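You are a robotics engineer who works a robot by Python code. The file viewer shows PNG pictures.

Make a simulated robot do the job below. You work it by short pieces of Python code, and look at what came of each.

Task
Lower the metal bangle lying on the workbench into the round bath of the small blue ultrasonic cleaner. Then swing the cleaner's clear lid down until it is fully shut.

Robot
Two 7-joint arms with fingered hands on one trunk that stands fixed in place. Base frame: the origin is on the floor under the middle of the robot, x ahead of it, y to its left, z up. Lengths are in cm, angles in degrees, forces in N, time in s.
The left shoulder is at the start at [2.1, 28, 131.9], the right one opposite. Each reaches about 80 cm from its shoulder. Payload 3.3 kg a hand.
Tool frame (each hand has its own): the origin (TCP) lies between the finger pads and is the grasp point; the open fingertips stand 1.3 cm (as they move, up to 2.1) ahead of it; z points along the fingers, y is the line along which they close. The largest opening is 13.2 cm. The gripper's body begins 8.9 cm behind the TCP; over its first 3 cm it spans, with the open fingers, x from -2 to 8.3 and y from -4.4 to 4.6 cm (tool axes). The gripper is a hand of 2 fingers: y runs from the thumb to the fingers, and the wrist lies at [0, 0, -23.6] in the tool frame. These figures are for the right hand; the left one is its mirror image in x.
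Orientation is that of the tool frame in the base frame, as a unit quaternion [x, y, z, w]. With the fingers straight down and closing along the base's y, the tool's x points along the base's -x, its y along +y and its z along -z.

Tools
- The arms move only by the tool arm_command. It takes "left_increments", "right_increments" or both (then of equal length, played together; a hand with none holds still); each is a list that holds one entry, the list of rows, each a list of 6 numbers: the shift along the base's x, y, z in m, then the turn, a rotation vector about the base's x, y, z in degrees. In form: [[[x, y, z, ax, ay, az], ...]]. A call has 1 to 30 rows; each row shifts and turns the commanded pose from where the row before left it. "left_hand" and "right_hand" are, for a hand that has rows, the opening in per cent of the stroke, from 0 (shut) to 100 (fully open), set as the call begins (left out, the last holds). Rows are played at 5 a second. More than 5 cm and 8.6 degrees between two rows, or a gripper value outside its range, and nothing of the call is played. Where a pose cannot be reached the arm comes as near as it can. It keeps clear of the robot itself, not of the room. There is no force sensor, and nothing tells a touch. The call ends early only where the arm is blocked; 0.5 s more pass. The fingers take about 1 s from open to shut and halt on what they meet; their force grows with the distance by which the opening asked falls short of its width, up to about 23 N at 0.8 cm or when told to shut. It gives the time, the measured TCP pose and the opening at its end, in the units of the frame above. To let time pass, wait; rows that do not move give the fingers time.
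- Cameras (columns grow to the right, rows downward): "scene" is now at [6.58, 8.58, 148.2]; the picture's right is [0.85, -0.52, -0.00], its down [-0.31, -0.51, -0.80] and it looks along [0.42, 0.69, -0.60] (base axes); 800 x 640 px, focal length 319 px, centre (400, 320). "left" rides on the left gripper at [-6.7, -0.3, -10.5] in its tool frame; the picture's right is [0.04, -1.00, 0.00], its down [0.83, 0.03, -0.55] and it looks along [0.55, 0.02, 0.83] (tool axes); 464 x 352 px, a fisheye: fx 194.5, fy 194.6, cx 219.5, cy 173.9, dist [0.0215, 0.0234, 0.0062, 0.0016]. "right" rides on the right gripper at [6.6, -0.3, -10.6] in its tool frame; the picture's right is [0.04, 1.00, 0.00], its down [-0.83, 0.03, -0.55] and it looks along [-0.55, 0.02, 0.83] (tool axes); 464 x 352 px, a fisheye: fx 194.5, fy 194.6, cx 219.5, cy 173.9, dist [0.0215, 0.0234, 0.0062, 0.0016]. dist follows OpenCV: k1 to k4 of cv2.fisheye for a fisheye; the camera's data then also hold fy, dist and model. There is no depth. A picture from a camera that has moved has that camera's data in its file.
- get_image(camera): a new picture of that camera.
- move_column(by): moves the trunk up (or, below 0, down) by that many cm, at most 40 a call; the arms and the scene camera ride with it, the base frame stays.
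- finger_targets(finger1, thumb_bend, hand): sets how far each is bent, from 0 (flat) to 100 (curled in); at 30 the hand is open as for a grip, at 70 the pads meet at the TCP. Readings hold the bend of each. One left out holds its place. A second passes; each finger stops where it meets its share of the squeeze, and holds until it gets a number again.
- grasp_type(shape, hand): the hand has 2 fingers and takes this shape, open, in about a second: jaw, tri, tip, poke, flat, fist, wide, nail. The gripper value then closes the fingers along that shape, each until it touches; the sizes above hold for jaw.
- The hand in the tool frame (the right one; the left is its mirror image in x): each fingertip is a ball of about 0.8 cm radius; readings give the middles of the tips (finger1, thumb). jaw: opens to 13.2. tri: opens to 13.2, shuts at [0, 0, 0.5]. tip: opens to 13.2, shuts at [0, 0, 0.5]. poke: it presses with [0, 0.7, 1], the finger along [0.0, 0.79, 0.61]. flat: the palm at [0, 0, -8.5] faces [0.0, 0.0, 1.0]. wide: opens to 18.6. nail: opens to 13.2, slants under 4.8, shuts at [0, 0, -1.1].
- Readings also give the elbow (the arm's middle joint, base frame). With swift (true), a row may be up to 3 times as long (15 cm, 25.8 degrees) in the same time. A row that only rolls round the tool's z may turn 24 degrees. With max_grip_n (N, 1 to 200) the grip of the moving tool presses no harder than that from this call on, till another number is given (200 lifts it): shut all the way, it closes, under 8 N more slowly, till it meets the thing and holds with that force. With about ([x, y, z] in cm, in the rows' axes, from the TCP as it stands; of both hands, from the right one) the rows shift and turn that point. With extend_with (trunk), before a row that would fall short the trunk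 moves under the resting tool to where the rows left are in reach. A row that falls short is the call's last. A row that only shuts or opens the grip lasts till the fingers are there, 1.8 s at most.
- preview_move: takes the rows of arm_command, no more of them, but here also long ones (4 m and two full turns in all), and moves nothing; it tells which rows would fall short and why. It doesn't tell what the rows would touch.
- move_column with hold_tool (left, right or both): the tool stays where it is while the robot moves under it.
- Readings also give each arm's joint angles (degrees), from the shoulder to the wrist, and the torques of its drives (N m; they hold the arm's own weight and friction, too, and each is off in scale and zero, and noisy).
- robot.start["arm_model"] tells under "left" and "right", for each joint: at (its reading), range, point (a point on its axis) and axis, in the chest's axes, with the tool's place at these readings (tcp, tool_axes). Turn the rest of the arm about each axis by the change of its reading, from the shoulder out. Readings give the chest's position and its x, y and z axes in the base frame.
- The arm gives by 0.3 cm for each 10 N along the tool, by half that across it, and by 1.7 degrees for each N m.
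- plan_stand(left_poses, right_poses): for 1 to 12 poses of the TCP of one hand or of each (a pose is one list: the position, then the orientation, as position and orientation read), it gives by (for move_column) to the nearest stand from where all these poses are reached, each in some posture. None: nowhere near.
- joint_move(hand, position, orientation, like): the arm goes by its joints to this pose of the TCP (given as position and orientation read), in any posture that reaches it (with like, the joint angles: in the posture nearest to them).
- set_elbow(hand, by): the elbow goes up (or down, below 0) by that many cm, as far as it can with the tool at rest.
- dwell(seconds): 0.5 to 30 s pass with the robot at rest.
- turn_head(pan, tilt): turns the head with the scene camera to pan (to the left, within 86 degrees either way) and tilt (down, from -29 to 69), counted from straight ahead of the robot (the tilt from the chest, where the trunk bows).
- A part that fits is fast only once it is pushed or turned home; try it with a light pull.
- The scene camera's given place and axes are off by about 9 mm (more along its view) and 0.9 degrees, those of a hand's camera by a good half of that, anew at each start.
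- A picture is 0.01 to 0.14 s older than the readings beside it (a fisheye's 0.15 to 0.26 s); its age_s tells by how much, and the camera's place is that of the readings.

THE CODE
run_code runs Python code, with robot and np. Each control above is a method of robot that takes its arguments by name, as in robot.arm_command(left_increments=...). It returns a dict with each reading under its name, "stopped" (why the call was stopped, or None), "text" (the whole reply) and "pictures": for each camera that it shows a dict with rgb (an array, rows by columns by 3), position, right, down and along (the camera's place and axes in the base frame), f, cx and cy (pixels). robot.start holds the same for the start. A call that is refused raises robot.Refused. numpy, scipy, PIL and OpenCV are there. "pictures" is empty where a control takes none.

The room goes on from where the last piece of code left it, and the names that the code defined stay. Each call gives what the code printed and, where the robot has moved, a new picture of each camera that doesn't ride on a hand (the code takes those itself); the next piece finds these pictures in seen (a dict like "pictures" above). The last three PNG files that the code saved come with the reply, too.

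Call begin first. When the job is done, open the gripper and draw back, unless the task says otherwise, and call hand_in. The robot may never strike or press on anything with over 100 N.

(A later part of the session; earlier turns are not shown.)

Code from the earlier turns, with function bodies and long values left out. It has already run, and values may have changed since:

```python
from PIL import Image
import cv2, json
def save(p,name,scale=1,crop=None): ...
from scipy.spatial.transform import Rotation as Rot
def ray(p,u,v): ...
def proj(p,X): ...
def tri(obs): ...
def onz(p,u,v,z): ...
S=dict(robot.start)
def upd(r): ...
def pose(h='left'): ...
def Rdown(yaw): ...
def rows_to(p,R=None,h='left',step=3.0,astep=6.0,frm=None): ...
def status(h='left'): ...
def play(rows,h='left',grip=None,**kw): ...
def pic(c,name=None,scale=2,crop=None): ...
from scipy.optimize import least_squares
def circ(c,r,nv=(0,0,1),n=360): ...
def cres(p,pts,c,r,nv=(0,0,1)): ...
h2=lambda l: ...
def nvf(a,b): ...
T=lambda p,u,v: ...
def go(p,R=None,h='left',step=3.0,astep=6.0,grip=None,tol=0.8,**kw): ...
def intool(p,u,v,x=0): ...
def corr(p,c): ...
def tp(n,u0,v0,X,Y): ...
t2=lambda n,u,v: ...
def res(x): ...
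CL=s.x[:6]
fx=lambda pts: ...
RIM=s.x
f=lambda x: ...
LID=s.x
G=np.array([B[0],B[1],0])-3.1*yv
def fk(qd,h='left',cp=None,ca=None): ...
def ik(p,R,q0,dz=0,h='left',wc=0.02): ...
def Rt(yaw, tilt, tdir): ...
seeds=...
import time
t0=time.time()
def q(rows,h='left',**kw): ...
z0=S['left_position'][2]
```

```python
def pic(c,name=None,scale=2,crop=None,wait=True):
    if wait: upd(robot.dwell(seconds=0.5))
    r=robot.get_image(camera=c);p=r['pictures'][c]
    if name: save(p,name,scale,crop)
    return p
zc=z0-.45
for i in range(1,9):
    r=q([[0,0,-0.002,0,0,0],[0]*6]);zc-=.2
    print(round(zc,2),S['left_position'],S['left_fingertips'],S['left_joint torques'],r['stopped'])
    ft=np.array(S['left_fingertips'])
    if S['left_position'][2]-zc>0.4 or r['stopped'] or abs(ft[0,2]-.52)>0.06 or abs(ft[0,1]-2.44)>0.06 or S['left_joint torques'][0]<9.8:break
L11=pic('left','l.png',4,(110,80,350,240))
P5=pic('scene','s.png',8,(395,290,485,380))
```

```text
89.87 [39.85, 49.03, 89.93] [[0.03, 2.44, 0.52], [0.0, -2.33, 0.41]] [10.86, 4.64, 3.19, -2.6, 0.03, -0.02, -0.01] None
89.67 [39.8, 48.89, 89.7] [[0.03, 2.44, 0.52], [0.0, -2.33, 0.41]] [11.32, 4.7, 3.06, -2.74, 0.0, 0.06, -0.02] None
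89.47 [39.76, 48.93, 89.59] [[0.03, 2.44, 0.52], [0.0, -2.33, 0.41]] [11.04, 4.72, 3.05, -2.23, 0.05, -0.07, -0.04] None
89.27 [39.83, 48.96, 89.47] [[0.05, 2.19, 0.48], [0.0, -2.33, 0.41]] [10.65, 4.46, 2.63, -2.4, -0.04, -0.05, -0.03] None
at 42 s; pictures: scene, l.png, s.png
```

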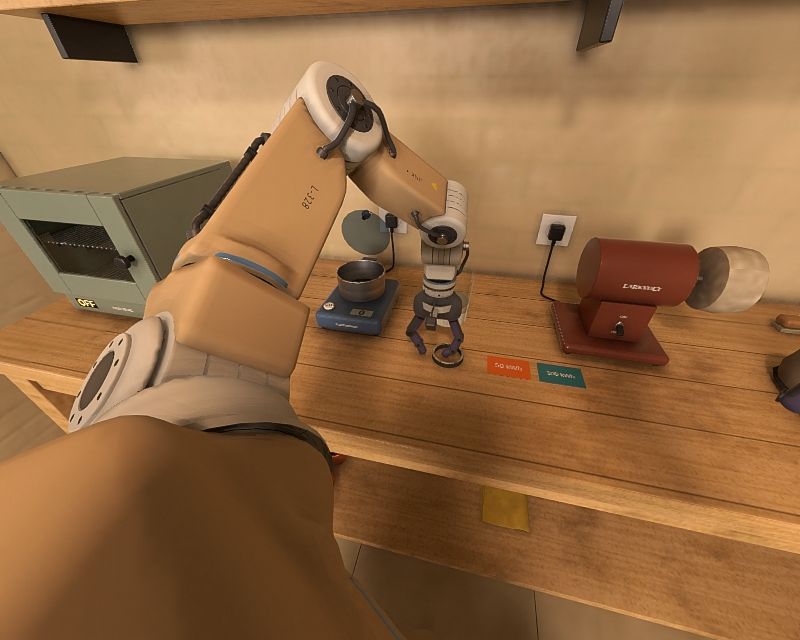

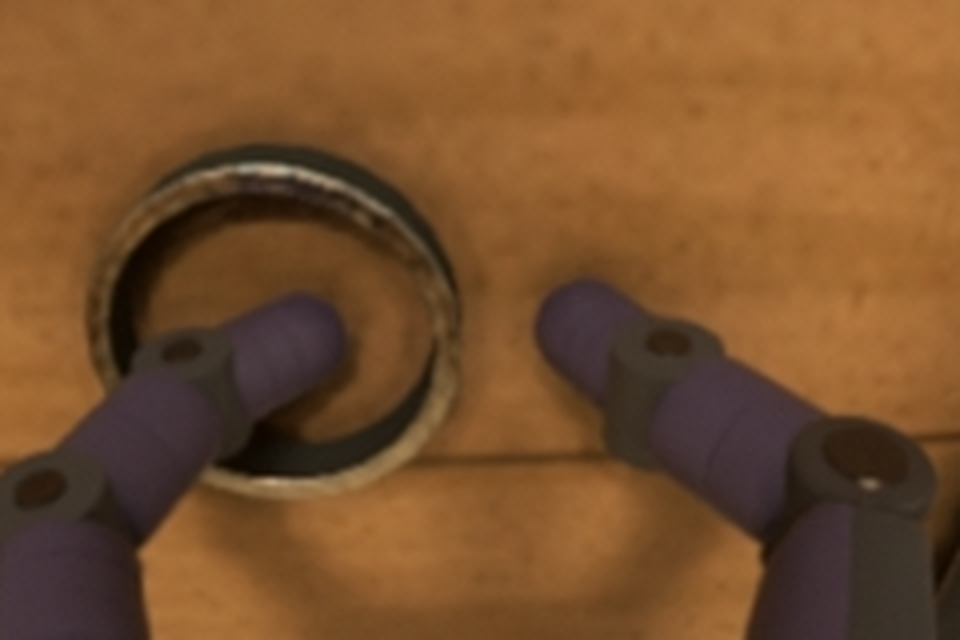

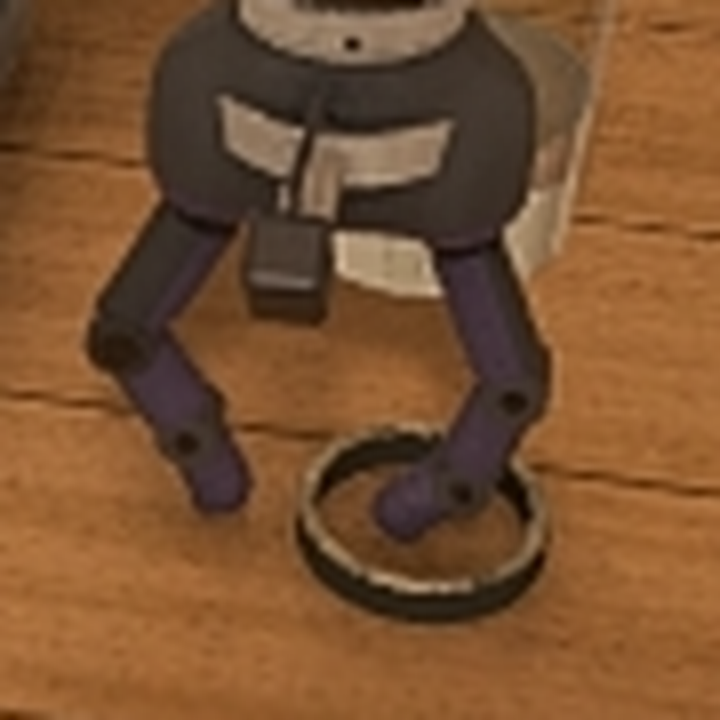

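```python
for i in range(1):
    r=q([[0,0,-0.002,0,0,0],[0]*6]);zc-=.2
    print(round(zc,2),S['left_position'],S['left_orientation'],S['left_fingertips'],S['left_joint torques'],r['stopped'])
L12=pic('left','l.png',4,(110,80,350,240))
print(S['left_position'],S['left_fingertips'],S['left_joint torques'])
```

```text
89.07 [39.88, 48.91, 89.45] [0.921, 0.39, -0.001, 0.001] [[0.01, 2.32, 0.55], [0.0, -2.33, 0.41]] [8.57, 4.41, 2.44, -1.64, 0.11, 0.14, -0.03] None
[39.87, 48.93, 89.44] [[0.01, 2.32, 0.55], [0.0, -2.33, 0.41]] [8.63, 4.86, 2.61, -1.69, 0.18, 0.05, -0.01]
at 43 s; pictures: scene, l.png
```

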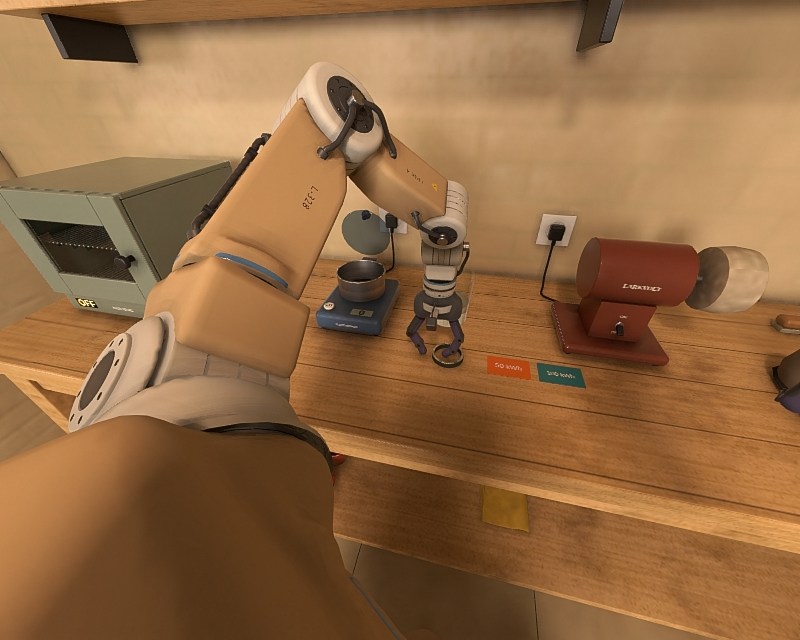

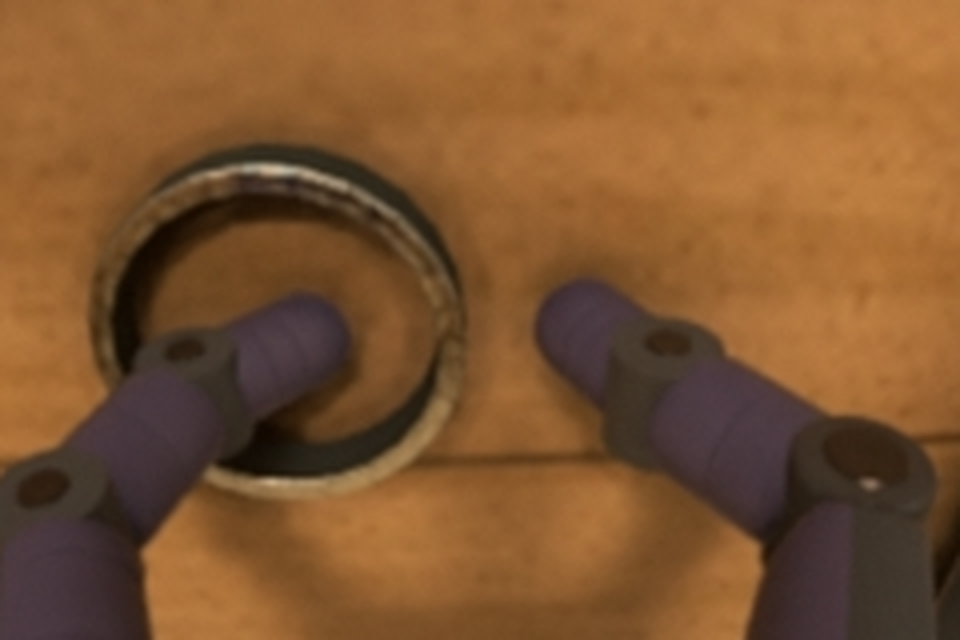

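```python
z4=lambda l:[(110+(u+.5)/4-.5,80+(v+.5)/4-.5) for u,v in l]
Vc=corr(L12,CL)
pts=z4([(275,176),(104,320),(453,330),(300,488),(150,210),(400,226),(400,452),(220,476)])
s=least_squares(lambda x:cres(Vc,pts,x[:3],3.12),[42,46.8,89.2]);print(s.x,s.fun.round(1))
p0,R_=pose();ct=R_.inv().apply(s.x-p0);print('centre in tool',ct)
d=R_.apply([ct[0],ct[1]-3.12,0]);print(d)
r=q([[0,0,0.004,0,0,0],[d[0]/100,d[1]/100,0,0,0,0],[0]*6]);status()
```

```text
[41.86016083 46.65187983 89.7510056 ] [ 0.2  0.8  0.4 -0.3 -0.4 -0.6  0.5 -0.8]
centre in tool [-0.25184794  3.01488476 -0.307146  ]
[-0.25074856 -0.10771004  0.00054852]
t 43.9 stopped None | pos [39.68, 48.93, 89.52] q [0.921, 0.39, -0.003, 0.001] w 3.29 
  joints [-46.9, 138.1, 10.9, 90.6, -41.2, 29.2, 86.2] elbow [20.76, 47.1, 131.34] tq [10.46, 4.69, 2.87, -2.51, 0.01, 0.04, -0.03]
at 44 s; pictures: scene
```

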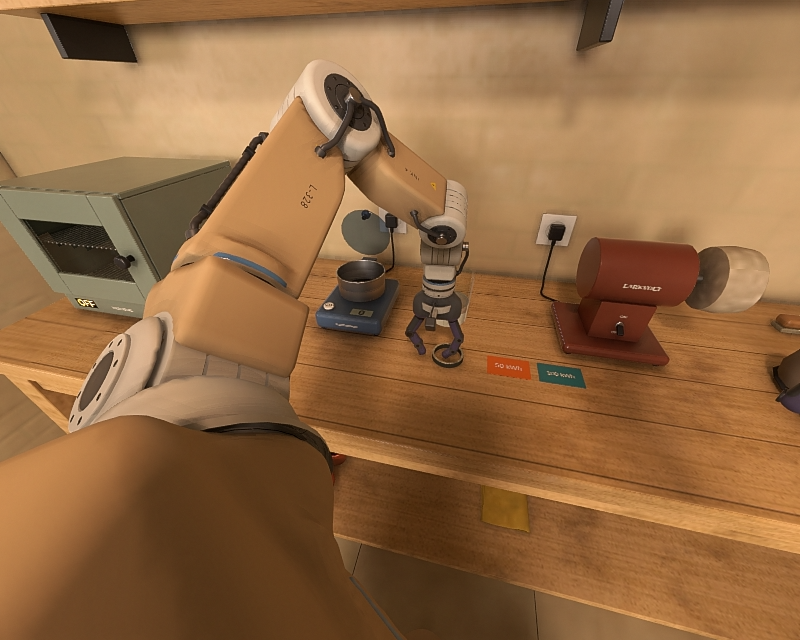

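```python
r=q([[0]*6]*3,left_hand=10,max_grip_n=14);status()
r=q([[0]*6]*5,left_hand=0,max_grip_n=14);status();print(S['left_fingertips'])
L13=pic('left','l.png',4,(110,80,350,240))
P5=pic('scene','s.png',8,(395,290,485,380))
```

```text
t 45.3 stopped None | pos [39.67, 48.93, 89.51] q [0.921, 0.39, -0.002, 0.001] w 1.33 
  joints [-46.9, 138.1, 10.9, 90.6, -41.2, 29.2, 86.2] elbow [20.76, 47.1, 131.34] tq [10.85, 5.05, 3.06, -2.41, -0.04, 0.04, -0.01]
t 46.7 stopped None | pos [39.66, 48.93, 89.51] q [0.921, 0.39, -0.002, 0.001] w 0.01 
  joints [-46.9, 138.1, 10.9, 90.6, -41.2, 29.1, 86.2] elbow [20.76, 47.1, 131.34] tq [10.84, 5.37, 3.2, -2.65, 0.03, 0.1, -0.04]
[[0.06, 0.84, 0.47], [-0.01, -0.7, 0.41]]
at 48 s; pictures: scene, l.png, s.png
```

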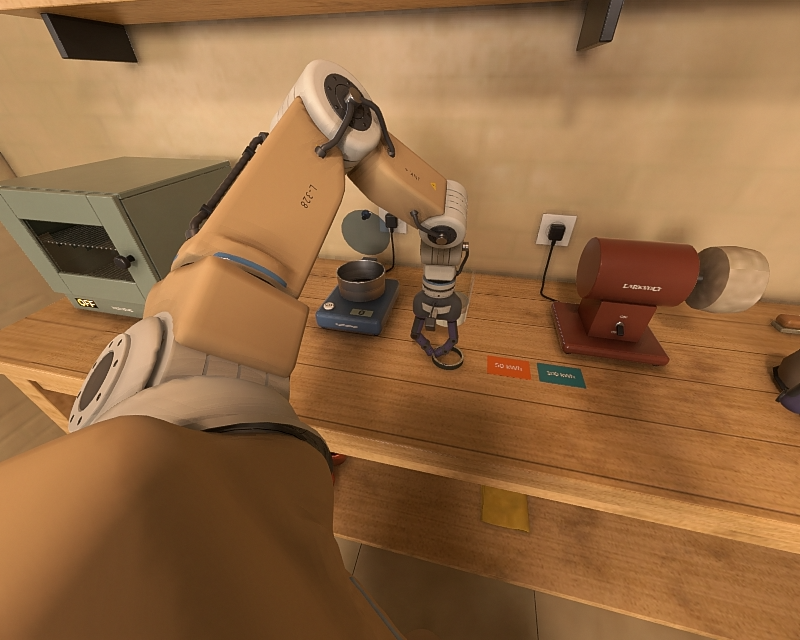

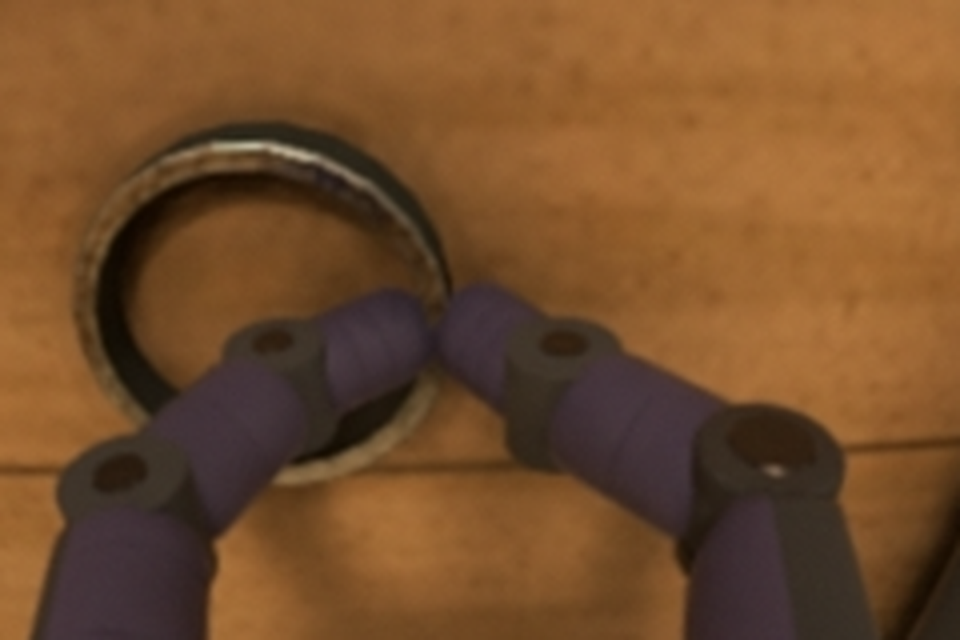

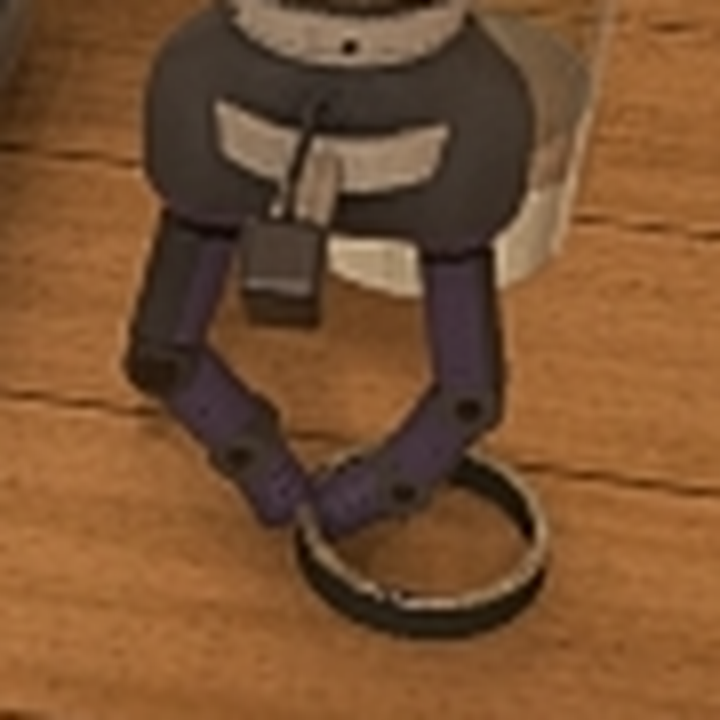

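```python
r=q([[0,0,0.005,0,0,0]]*3);status();print(S['left_fingertips'])
L14=pic('left','l.png',4,(110,80,350,240))
P5=pic('scene','s.png',8,(395,290,485,380))
```

```text
t 48.8 stopped None | pos [39.59, 48.82, 91.1] q [0.921, 0.39, -0.002, 0.001] w 0.02 
  joints [-44.2, 138.5, 10.4, 91.2, -42.8, 30.6, 85.8] elbow [20.5, 46.93, 132.21] tq [10.98, 5.62, 3.36, -2.42, -0.08, 0.06, 0.03]
[[0.06, 0.84, 0.47], [-0.01, -0.7, 0.41]]
at 50 s; pictures: scene, l.png, s.png
```

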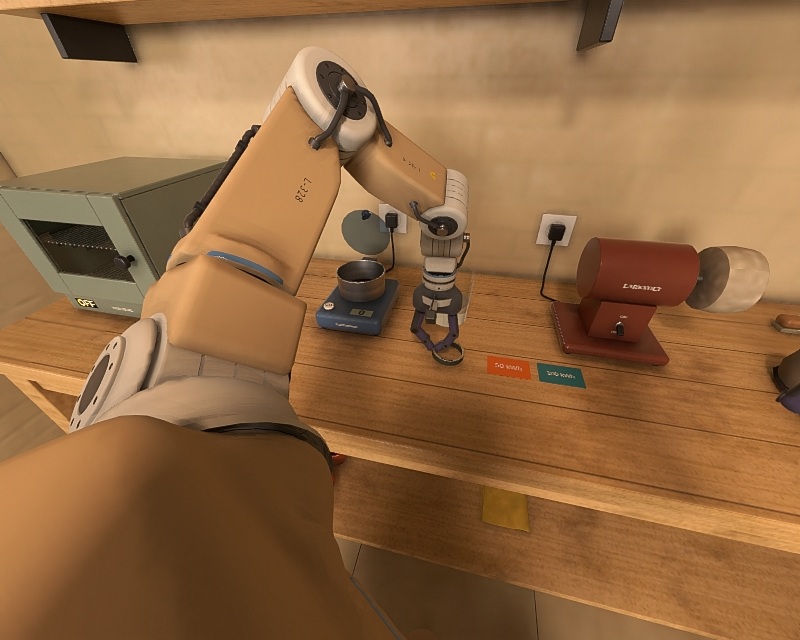

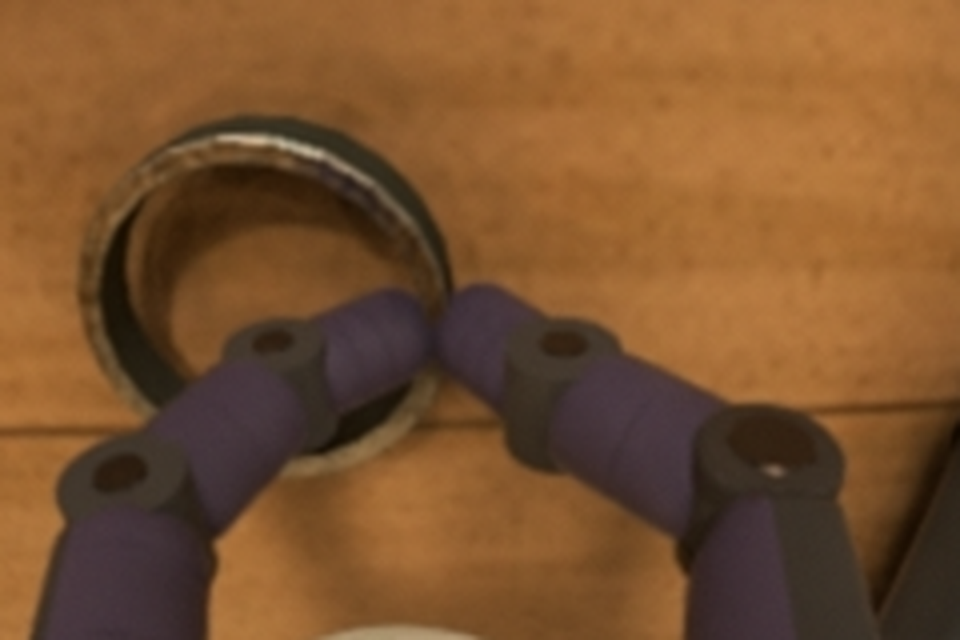

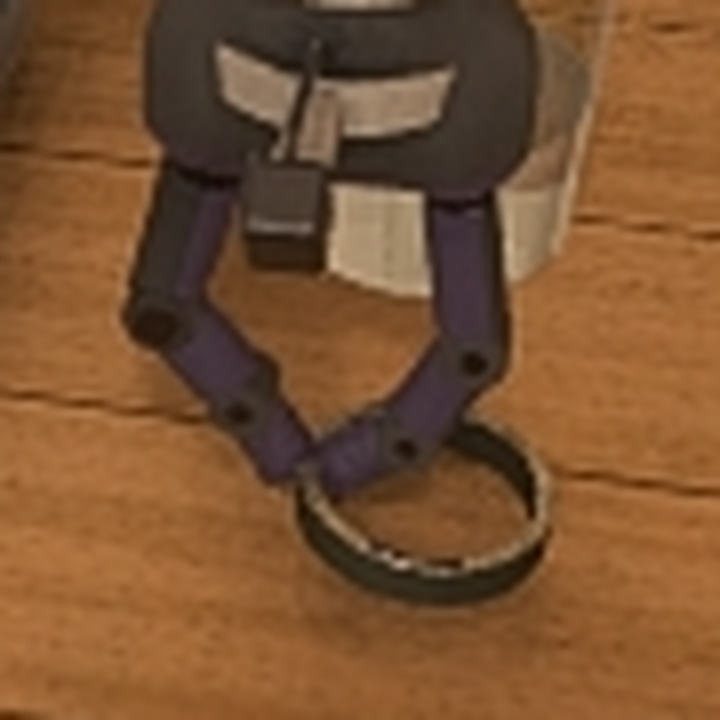

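```python
r=q([[0,0,0.005,0,0,0]]*2);
La=pic('left')
upd(robot.dwell(seconds=6))
Lb=pic('left')
def side(ps,name,crop,scale):
    ims=[np.asarray(Image.fromarray(np.asarray(p['rgb']).astype(np.uint8)).crop(crop).resize(((crop[2]-crop[0])*scale,(crop[3]-crop[1])*scale),Image.LANCZOS)) for p in ps]
    Image.fromarray(np.hstack(ims)).save(name)
side([L14,La,Lb],'l.png',(120,100,240,210),4)
P5=pic('scene','s.png',8,(395,290,485,380))
status()
```

```text
t 58.0 stopped None | pos [39.58, 48.89, 91.99] q [0.921, 0.39, -0.002, 0.001] w 0.0 
  joints [-42.7, 138.8, 10.1, 91.3, -43.6, 31.7, 85.5] elbow [20.16, 46.89, 132.7] tq [10.67, 5.5, 3.23, -2.6, 0.01, 0.04, -0.02]
at 58 s; pictures: scene, l.png, s.png
```

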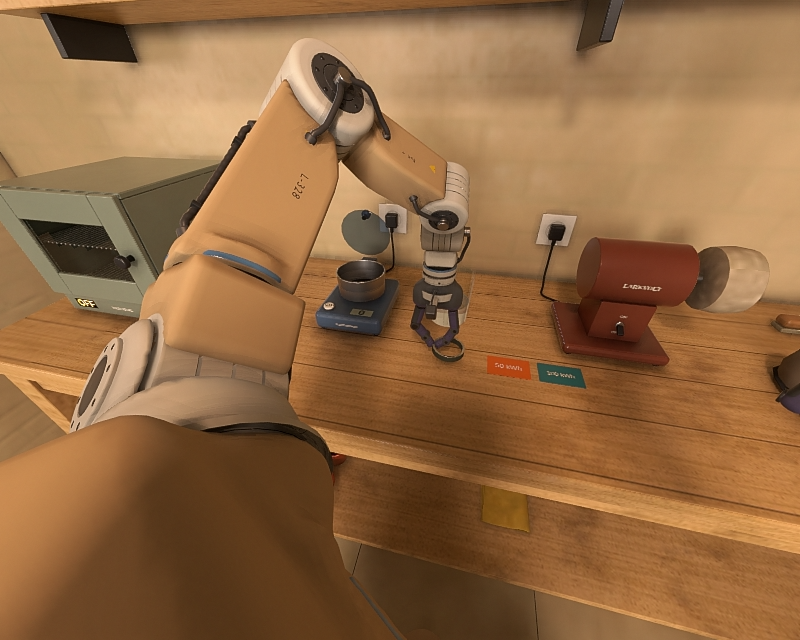

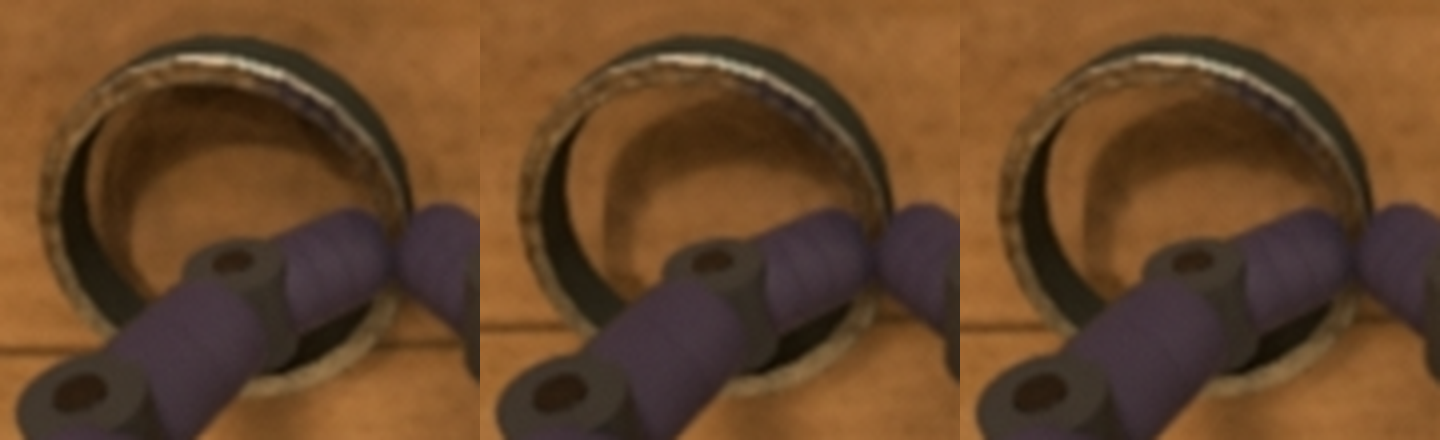

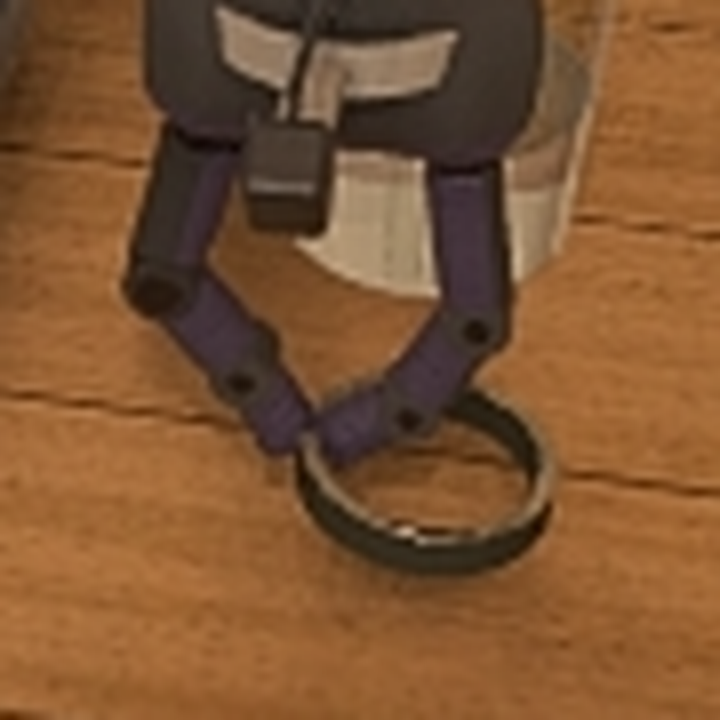

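```python
go([36,49,92.2],Rdown(46),step=0.8)
print(robot.preview_move(left_increments=[rows_to([36,49,92.2],Rdown(-45),astep=4)])['text'])
go([36,49,92.2],Rdown(-45),astep=4)
Lc=pic('left')
side([Lb,Lc],'l.png',(120,100,240,210),5)
P5=pic('scene','s.png',8,(385,290,475,390))
```

```text
t 59.4 stopped None | pos [36.06, 48.87, 92.27] q [0.921, 0.39, -0.001, 0.001] w 0.0 
  joints [-35.3, 134.4, 7.0, 100.8, -45.8, 26.8, 85.7] elbow [16.95, 48.53, 133.56] tq [9.11, 6.87, 3.83, -2.61, -0.06, 0.1, -0.01]
every row is in reach
left fingertips at the last pose, as now bent (base frame): [[35.4, 48.6, 91.7], [36.5, 49.7, 91.8]]
t 64.3 stopped None | pos [36.0, 49.19, 92.27] q [0.925, -0.38, 0.001, 0.0] w 0.0 
  joints [-34.3, 136.3, 3.1, 101.5, -41.6, 27.3, -3.6] elbow [17.74, 48.02, 134.15] tq [9.05, 6.76, 3.19, -2.57, 0.08, 0.05, -0.05]
at 65 s; pictures: scene, l.png, s.png
```

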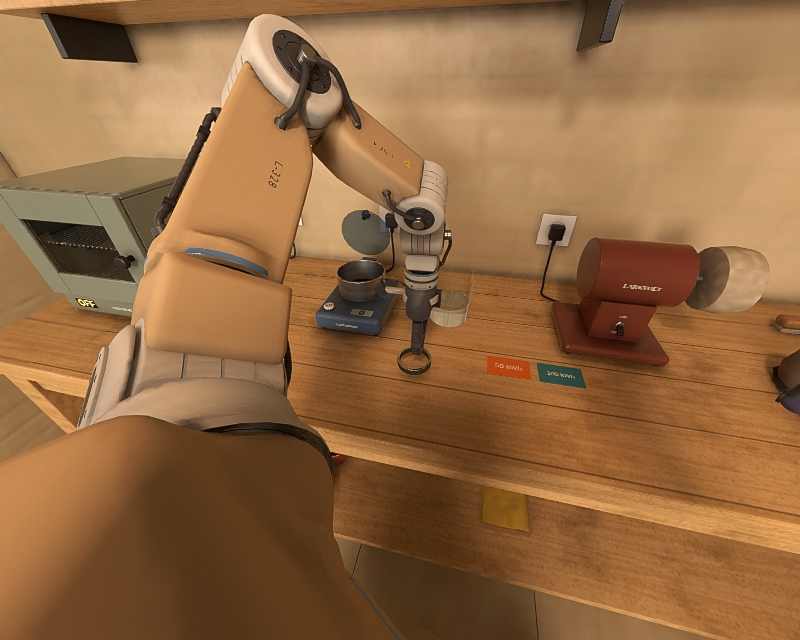

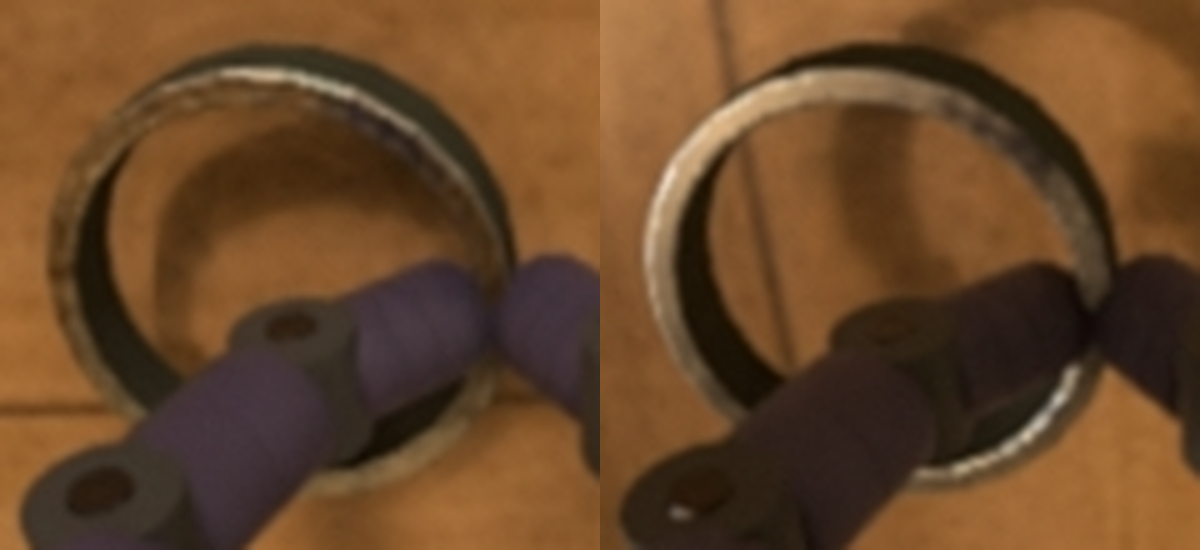

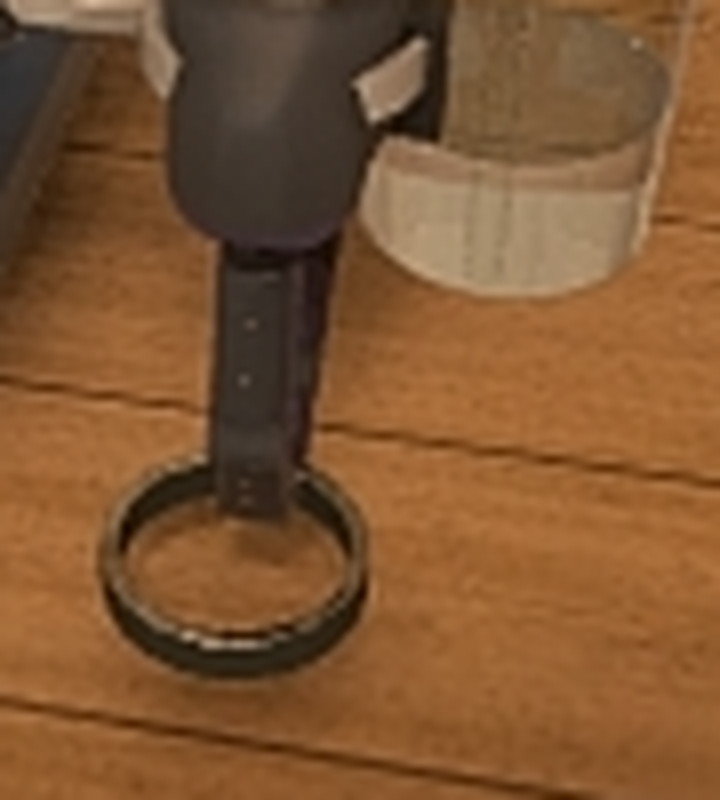

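```python
z5=lambda l:[(120+(u+.5)/5-.5,100+(v+.5)/5-.5) for u,v in l]
pts=z5([(62,262),(100,150),(180,95),(260,84),(380,112),(460,190),(493,275),(475,390),(410,455),(330,480),(90,365),(135,415)])
p0,R_=pose();Vc=corr(Lc,CL)
for rr in (3.12,3.25):
    s=least_squares(lambda x:cres(Vc,pts,p0+R_.apply(x[:3]),rr,R_.apply([x[3],x[4],-1])),[0,3,.5,0,0]);print(rr,s.x.round(2),s.fun.round(1))
for n_,(u,v,x) in dict(k1=(120,470,-1),k2=(770,440,-1.1),o1=(58,490,-.8),o2=(845,465,-.8),o2b=(850,560,-.5)).items():
    (uu,vv),=z4([(u,v)]);print(n_,intool(Vc,uu,vv,x).round(2))
print(RIM,LID)
```

```text
3.12 [-0.66  3.23 -0.05 -0.03  0.02] [ 0.1 -0.2  0.   0.5 -0.6  0.1  0.3 -0.1 -0.2  0.1 -0.3  0.3]
3.25 [-0.39  3.38  0.42 -0.03  0.02] [ 0.1 -0.2  0.   0.5 -0.6  0.1  0.3 -0.1 -0.2  0.1 -0.3  0.3]
k1 [-1.    4.17 -4.35]
k2 [-1.1  -4.04 -4.41]
o1 [-0.8   5.11 -4.5 ]
o2 [-0.8  -5.08 -4.65]
o2b [-0.5  -4.66 -5.98]
[35.86969359 74.03700078 98.83715867  5.92810734] [ 39.78187145  78.02323019 106.20325844   6.24922637  44.72623512
  10.10725758]
at 65 s; pictures: none, as the robot has not moved
```

```python
nv_=np.array([np.cos(np.radians(45)),np.sin(np.radians(45)),0]);tv_=np.array([nv_[1],-nv_[0],0])
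C=np.array([35.85,74.08,0]);ZR=98.85;ZF=93.75
def caps(a,b,r,n=8): return [np.r_[np.array(a)*(1-t)+np.array(b)*t,r] for t in np.linspace(0,1,n)]
HS=[]
for sg in (1,-1):
    HS+=caps([0,sg*.85,.45],[0,sg*2.2,-1.2],.85)+caps([0,sg*2.2,-1.2],[0,sg*4.15,-4.4],.95)+caps([0,sg*4.15,-4.4],[0,sg*3.3,-9],1.1)
for y in np.linspace(-2.5,2.5,5): HS+=caps([0,y,-10.5],[0,y,-12.5],2.25,3)
HS+=caps([0,0,-14],[0,0,-19],3.2)+caps([0,0,-20],[0,0,-26],4.2)+caps([2.5,0,-10],[2.5,0,-13],1.2)+caps([-7,0,-10.5],[-7.5,0,-12],1.8,2)
HS=np.array(HS)
th=np.linspace(0,2*np.pi,36,endpoint=False)
BS=np.vstack([np.c_[-.4+3.25*np.cos(th),3.35+3.25*np.sin(th),np.full(36,z),np.full(36,.27)] for z in (.75,1.2)])
ln=nvf(LID[4],LID[5])
def clear(p,R,Sp):
    X=p+R.apply(Sp[:,:3]);r=Sp[:,3]
    rho=np.linalg.norm((X-C)[:,:2],axis=1)
    dw=np.hypot(np.abs(rho-5.9),np.maximum(X[:,2]-ZR,0))-.17-r
    D=X-LID[:3];h=D@ln;rr=np.linalg.norm(D-np.outer(h,ln),axis=1)
    dl=np.hypot(h,np.maximum(rr-6.2,0))-.2-r
    return dw.min().round(2),dl.min().round(2),(X[:,2]-r-ZF).min().round(2)
def bathpose(yaw,tau,lean,off,noff=0):
    R=Rot.from_rotvec(np.cross([0,0,1.],-nv_)*np.radians(lean))*Rt(yaw,tau,yaw-90)
    bc=R.apply([-.4,3.35,1]);yv=Rdown(yaw).apply([0,1,0])
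    p=C+off*yv+noff*nv_-bc;p[2]=0
    return p,R
for yaw,tau,lean,off in [(45,13,6,1.3),(35,13,5,1.3),(25,13,4,1.3),(25,15,3,1.2),(15,15,2,1.2),(25,18,2,1.1)]:
    p,R=bathpose(yaw,tau,lean,off)
    print(yaw,tau,lean,off,p.round(2))
    for z in (104,101,98,96.7,95.5):
        pp=p+[0,0,z];print('   ',z,'hand',*clear(pp,R,HS),'bangle',*clear(pp,R,BS))
```

```text
45 13 6 1.3 [34.77 75.46  0.  ]
    104 hand 4.85 1.85 8.77 bangle 2.41 2.44 7.23
    101 hand 2.72 1.53 5.77 bangle 0.94 2.97 4.23
    98 hand 1.3 1.9 2.77 bangle 0.94 4.27 1.23
    96.7 hand 0.9 2.13 1.47 bangle 0.94 5.22 -0.07
    95.5 hand 0.52 2.34 0.27 bangle 0.94 6.19 -1.27
35 13 5 1.3 [35.07 75.63  0.  ]
    104 hand 4.87 1.79 8.76 bangle 2.35 2.67 7.16
    101 hand 2.75 1.48 5.76 bangle 0.94 3.2 4.16
    98 hand 1.36 1.91 2.76 bangle 0.94 4.43 1.16
    96.7 hand 0.97 2.13 1.46 bangle 0.94 5.36 -0.14
    95.5 hand 0.62 2.35 0.26 bangle 0.94 6.3 -1.34
25 13 4 1.3 [35.39 75.74  0.  ]
    104 hand 4.88 1.81 8.75 bangle 2.32 2.89 7.13
    101 hand 2.76 1.52 5.75 bangle 0.95 3.42 4.13
    98 hand 1.4 1.99 2.75 bangle 0.95 4.59 1.13
    96.7 hand 1.01 2.22 1.45 bangle 0.95 5.48 -0.17
    95.5 hand 0.67 2.43 0.25 bangle 0.95 6.41 -1.37
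25 15 3 1.2 [35.39 75.79  0.  ]
    104 hand 4.87 1.71 8.73 bangle 2.26 2.88 6.97
    101 hand 2.73 1.44 5.73 bangle 1.07 3.4 3.97
    98 hand 1.41 1.89 2.73 bangle 1.07 4.61 0.97
    96.7 hand 1.06 2.12 1.43 bangle 1.07 5.51 -0.33
    95.5 hand 0.75 2.33 0.23 bangle 1.07 6.44 -1.53
15 15 2 1.2 [35.73 75.85  0.  ]
    104 hand 4.87 1.26 8.73 bangle 2.27 3.07 6.99
    101 hand 2.72 1.43 5.73 bangle 1.07 3.59 3.99
    98 hand 1.41 1.93 2.73 bangle 1.07 4.72 0.99
    96.7 hand 1.06 2.16 1.43 bangle 1.07 5.59 -0.31
    95.5 hand 0.74 2.37 0.23 bangle 1.07 6.52 -1.51
25 18 2 1.1 [35.41 75.81  0.  ]
    104 hand 4.9 1.67 8.7 bangle 2.16 2.87 6.71
    101 hand 2.73 1.44 5.7 bangle 1.2 3.39 3.71
    98 hand 1.51 1.9 2.7 bangle 1.2 4.65 0.71
    96.7 hand 1.13 2.13 1.4 bangle 1.2 5.56 -0.59
    95.5 hand 0.94 2.34 0.2 bangle 1.2 6.49 -1.79
at 65 s; pictures: none, as the robot has not moved
```

```python
PB,RB=bathpose(35,12,4,1.3)
print(PB)
go([33,52,104],Rdown(-10),step=1.2,astep=4)
w1=PB+[0,0,104]-5*nv_
rows=rows_to(w1,RB,step=1.2,astep=4)
print(robot.preview_move(left_increments=[rows])['text'])
go(w1,RB,step=1.2,astep=4)
Ld=pic('left','l.png',2)
def overlay(p,curves,name,scale=3,crop=None,cal=None):
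    pc=corr(p,cal) if cal is not None else p
    im=np.asarray(p['rgb']).astype(np.uint8)
    if crop is None: crop=(0,0,im.shape[1],im.shape[0])
    im=cv2.resize(im[crop[1]:crop[3],crop[0]:crop[2]],None,fx=scale,fy=scale,interpolation=cv2.INTER_CUBIC).copy()
    for X in curves:
        for u,v in proj(pc,X):
            cv2.circle(im,(int((u+.5-crop[0])*scale),int((v+.5-crop[1])*scale)),1,(0,255,0),-1)
    Image.fromarray(im).save(name)
overlay(Ld,[circ(RIM[:3],RIM[3],n=50),circ([C[0],C[1],ZF],5.2,n=40),circ(LID[:3],LID[3],ln,n=50)],'o.png',3,(80,60,380,330),CL)
```

```text
[35.07887224 75.67421541  0.        ]
t 67.9 stopped None | pos [33.14, 51.99, 104.16] q [0.996, -0.09, 0.0, 0.0] w 0.0 
  joints [-15.1, 135.4, 3.9, 97.5, -64.5, 40.0, 15.2] elbow [11.22, 48.19, 138.17] tq [7.4, 8.47, 3.95, -3.19, 0.09, 0.09, -0.06]
every row is in reach
left fingertips at the last pose, as now bent (base frame): [[31.9, 71.6, 103.1], [31.0, 72.8, 103.6]]
t 72.5 stopped None | pos [31.47, 72.14, 103.92] q [0.947, 0.301, 0.0, -0.116] w 0.0 
  joints [-38.4, 135.4, -9.2, 52.0, -64.9, 47.5, 25.4] elbow [17.86, 48.75, 132.52] tq [9.7, 8.43, 1.34, -3.76, -0.11, -0.28, -0.01]
at 73 s; pictures: scene, l.png, o.png
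```

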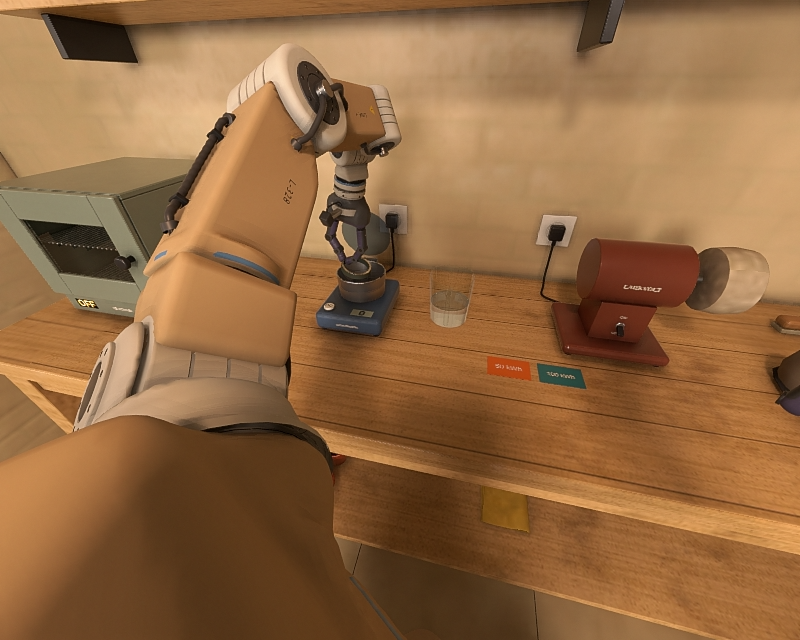

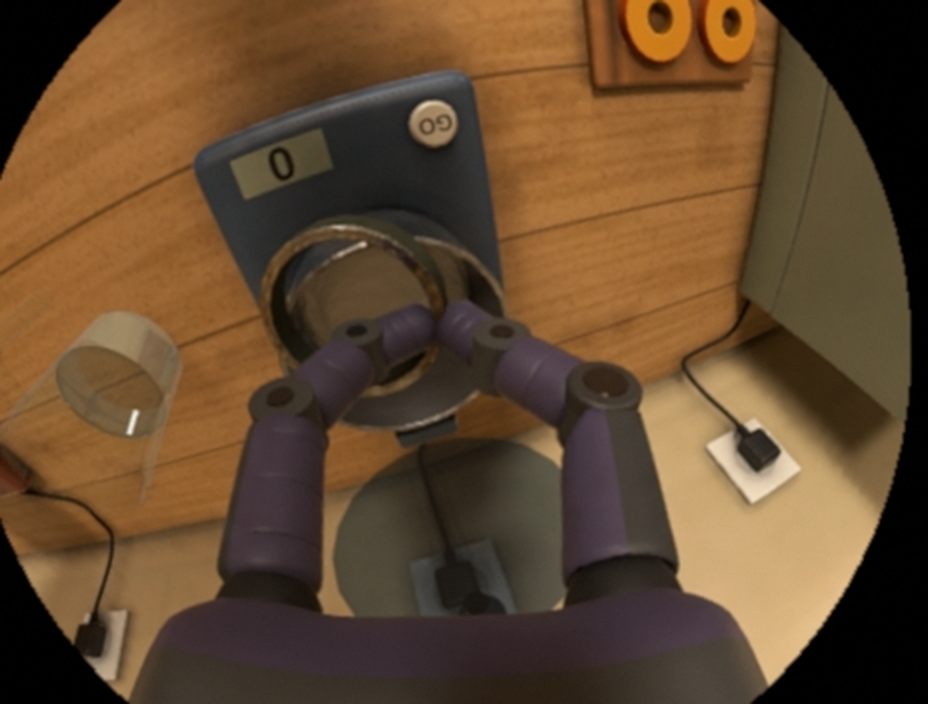

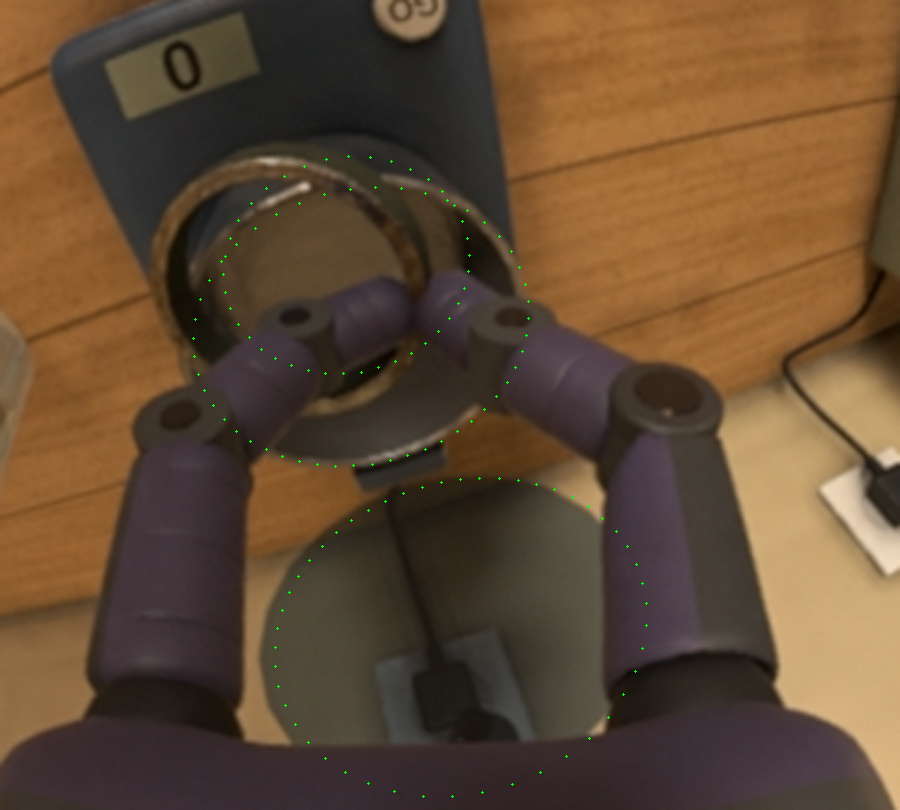

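```python
PB2=PB+0.18*tv_
go(PB2+[0,0,103.5]-0.3*nv_,RB,step=1.0)
go(PB2+[0,0,100]-0.1*nv_,RB,step=0.7)
Le=pic('left')
overlay(Le,[circ(RIM[:3],RIM[3],n=50),circ([C[0],C[1],ZF],5.2,n=40),circ(LID[:3],LID[3],ln,n=50)],'o.png',3,(60,50,380,320),CL)
P5=pic('scene','s.png',7,(300,190,420,340))
```

```text
t 74.5 stopped None | pos [35.04, 75.37, 103.38] q [0.947, 0.301, -0.001, -0.115] w 0.0 
  joints [-61.9, 137.5, -20.7, 23.8, -42.2, 75.3, 37.4] elbow [22.37, 48.4, 125.87] tq [10.49, 5.13, -0.95, -5.14, -0.03, -0.16, 0.02]
t 76.0 stopped None | pos [34.98, 75.49, 99.98] q [0.946, 0.302, -0.001, -0.115] w 0.0 
  joints [-60.7, 136.3, -17.0, 32.1, -38.5, 66.3, 42.2] elbow [21.82, 48.64, 126.26] tq [10.33, 5.91, -0.5, -4.99, -0.03, -0.12, 0.01]
at 77 s; pictures: scene, o.png, s.png
```

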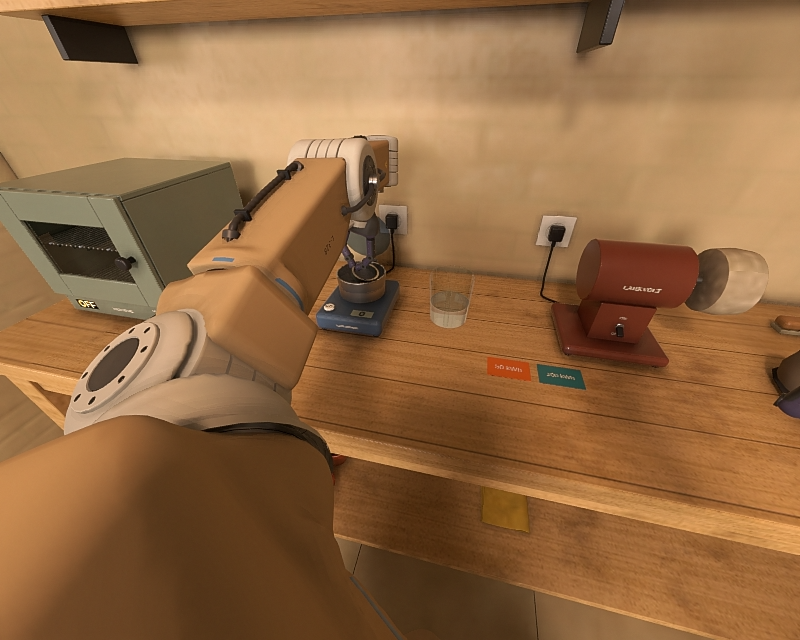

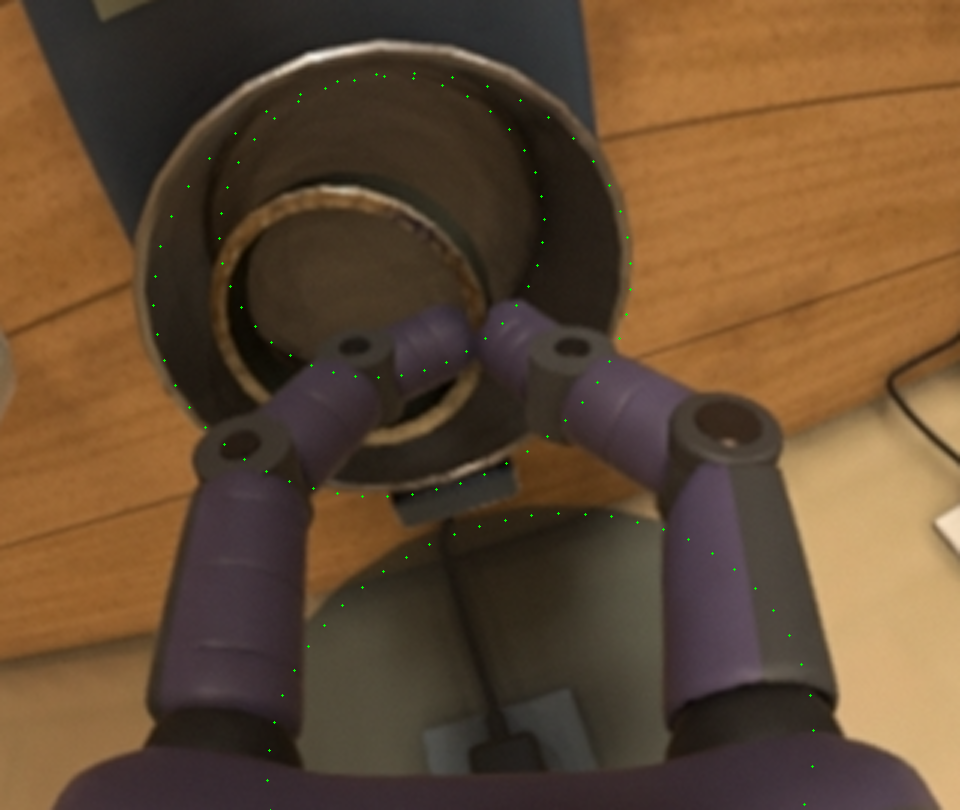

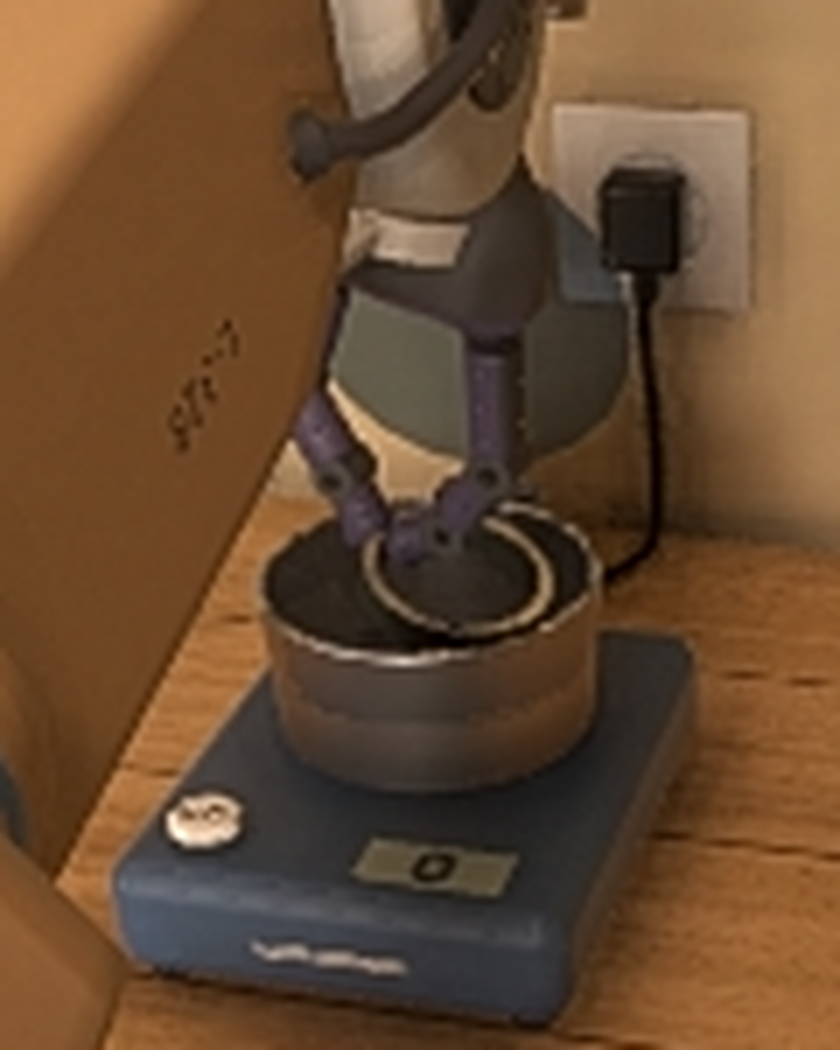

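```python
z3=lambda l,ox,oy:[(ox+(u+.5)/3-.5,oy+(v+.5)/3-.5) for u,v in l]
pe=z3([(390,47),(300,62),(200,125),(150,205),(140,280),(160,370),(200,425),(350,486),(420,481),(490,458),(618,335),(629,250),(605,160),(550,97),(480,60)],60,50)
pd=z3([(300,188),(240,216),(195,275),(400,180),(470,208),(515,275),(330,462),(400,452),(470,414),(280,455)],80,60)
Ve=corr(Le,CL);Vd=corr(Ld,CL)
for rr in (5.8,5.93,6.05):
    s=least_squares(lambda x:cres(Ve,pe,x[:3],rr),RIM[:3]);print(rr,s.x.round(2),np.abs(s.fun).max().round(1))
    s=least_squares(lambda x:cres(Vd,pd,x[:3],rr),RIM[:3]);print('   d',s.x.round(2),np.abs(s.fun).max().round(1))
s=least_squares(lambda x:np.r_[cres(Ve,pe,x[:3],x[3]),cres(Vd,pd,x[:3],x[3])],RIM);print(s.x.round(2),s.fun.round(1))
fe=z3([(213,210),(235,140),(290,88),(520,140),(535,200),(520,270)],60,50)
s=least_squares(lambda x:cres(Ve,fe,x[:3],5.2),[35.8,74,93.7]);print('floor',s.x.round(2),s.fun.round(1))
print(S['chest position'],S['chest axes'])
```

```text
5.8 [35.37 73.48 99.23] 1.4
   d [35.53 73.35 99.28] 0.8
5.93 [35.49 73.58 98.97] 1.4
   d [35.74 73.52 98.94] 0.8
6.05 [35.6  73.67 98.73] 1.4
   d [35.92 73.67 98.62] 0.8
[35.32 73.4  99.4   5.72] [ 0.4 -0.  -0.3  0.1  1.3  0.5 -0.1  0.5  0.8  0.7 -1.7 -0.2 -0.6 -0.4
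 -0.1  0.  -1.6 -1.   0.8  1.   2.1 -0.6 -0.4 -0.3 -1.1]
floor [35.61 73.71 93.37] [-0.1 -0.2  0.5 -0.4  0.1  0.2]
[0.94, 0.34, 119.05] [[0.9996, -0.0001, -0.0299], [0.0, 1.0, -0.003], [0.0299, 0.003, 0.9995]]
at 77 s; pictures: none, as the robot has not moved
```

```python
C=np.array([35.5,73.58,0]);ZR=99.0;ZF=93.6
PB,RB=bathpose(35,12,4,1.3);print(PB)
go(PB+[0,0,99.8],RB,step=0.5)
go(PB+[0,0,97.2],RB,step=0.5)
Lf=pic('left')
overlay(Lf,[circ([C[0],C[1],ZR],5.93,n=50),circ([C[0],C[1],ZF],5.2,n=40)],'o.png',3,(40,30,380,300),CL)
```

```text
[34.72887224 75.17421541  0.        ]
t 77.6 stopped None | pos [34.88, 75.24, 99.68] q [0.946, 0.303, 0.0, -0.118] w 0.0 
  joints [-58.2, 136.4, -15.7, 35.9, -41.3, 62.6, 40.6] elbow [21.46, 48.72, 127.22] tq [11.02, 6.1, -0.69, -4.98, -0.04, -0.09, -0.07]
t 79.1 stopped None | pos [34.79, 75.06, 97.29] q [0.946, 0.302, 0.0, -0.118] w 0.0 
  joints [-59.3, 135.0, -12.4, 38.7, -41.2, 57.9, 41.4] elbow [21.66, 49.03, 126.39] tq [11.0, 5.49, 0.04, -4.48, -0.17, -0.26, -0.04]
at 80 s; pictures: scene, o.png
```

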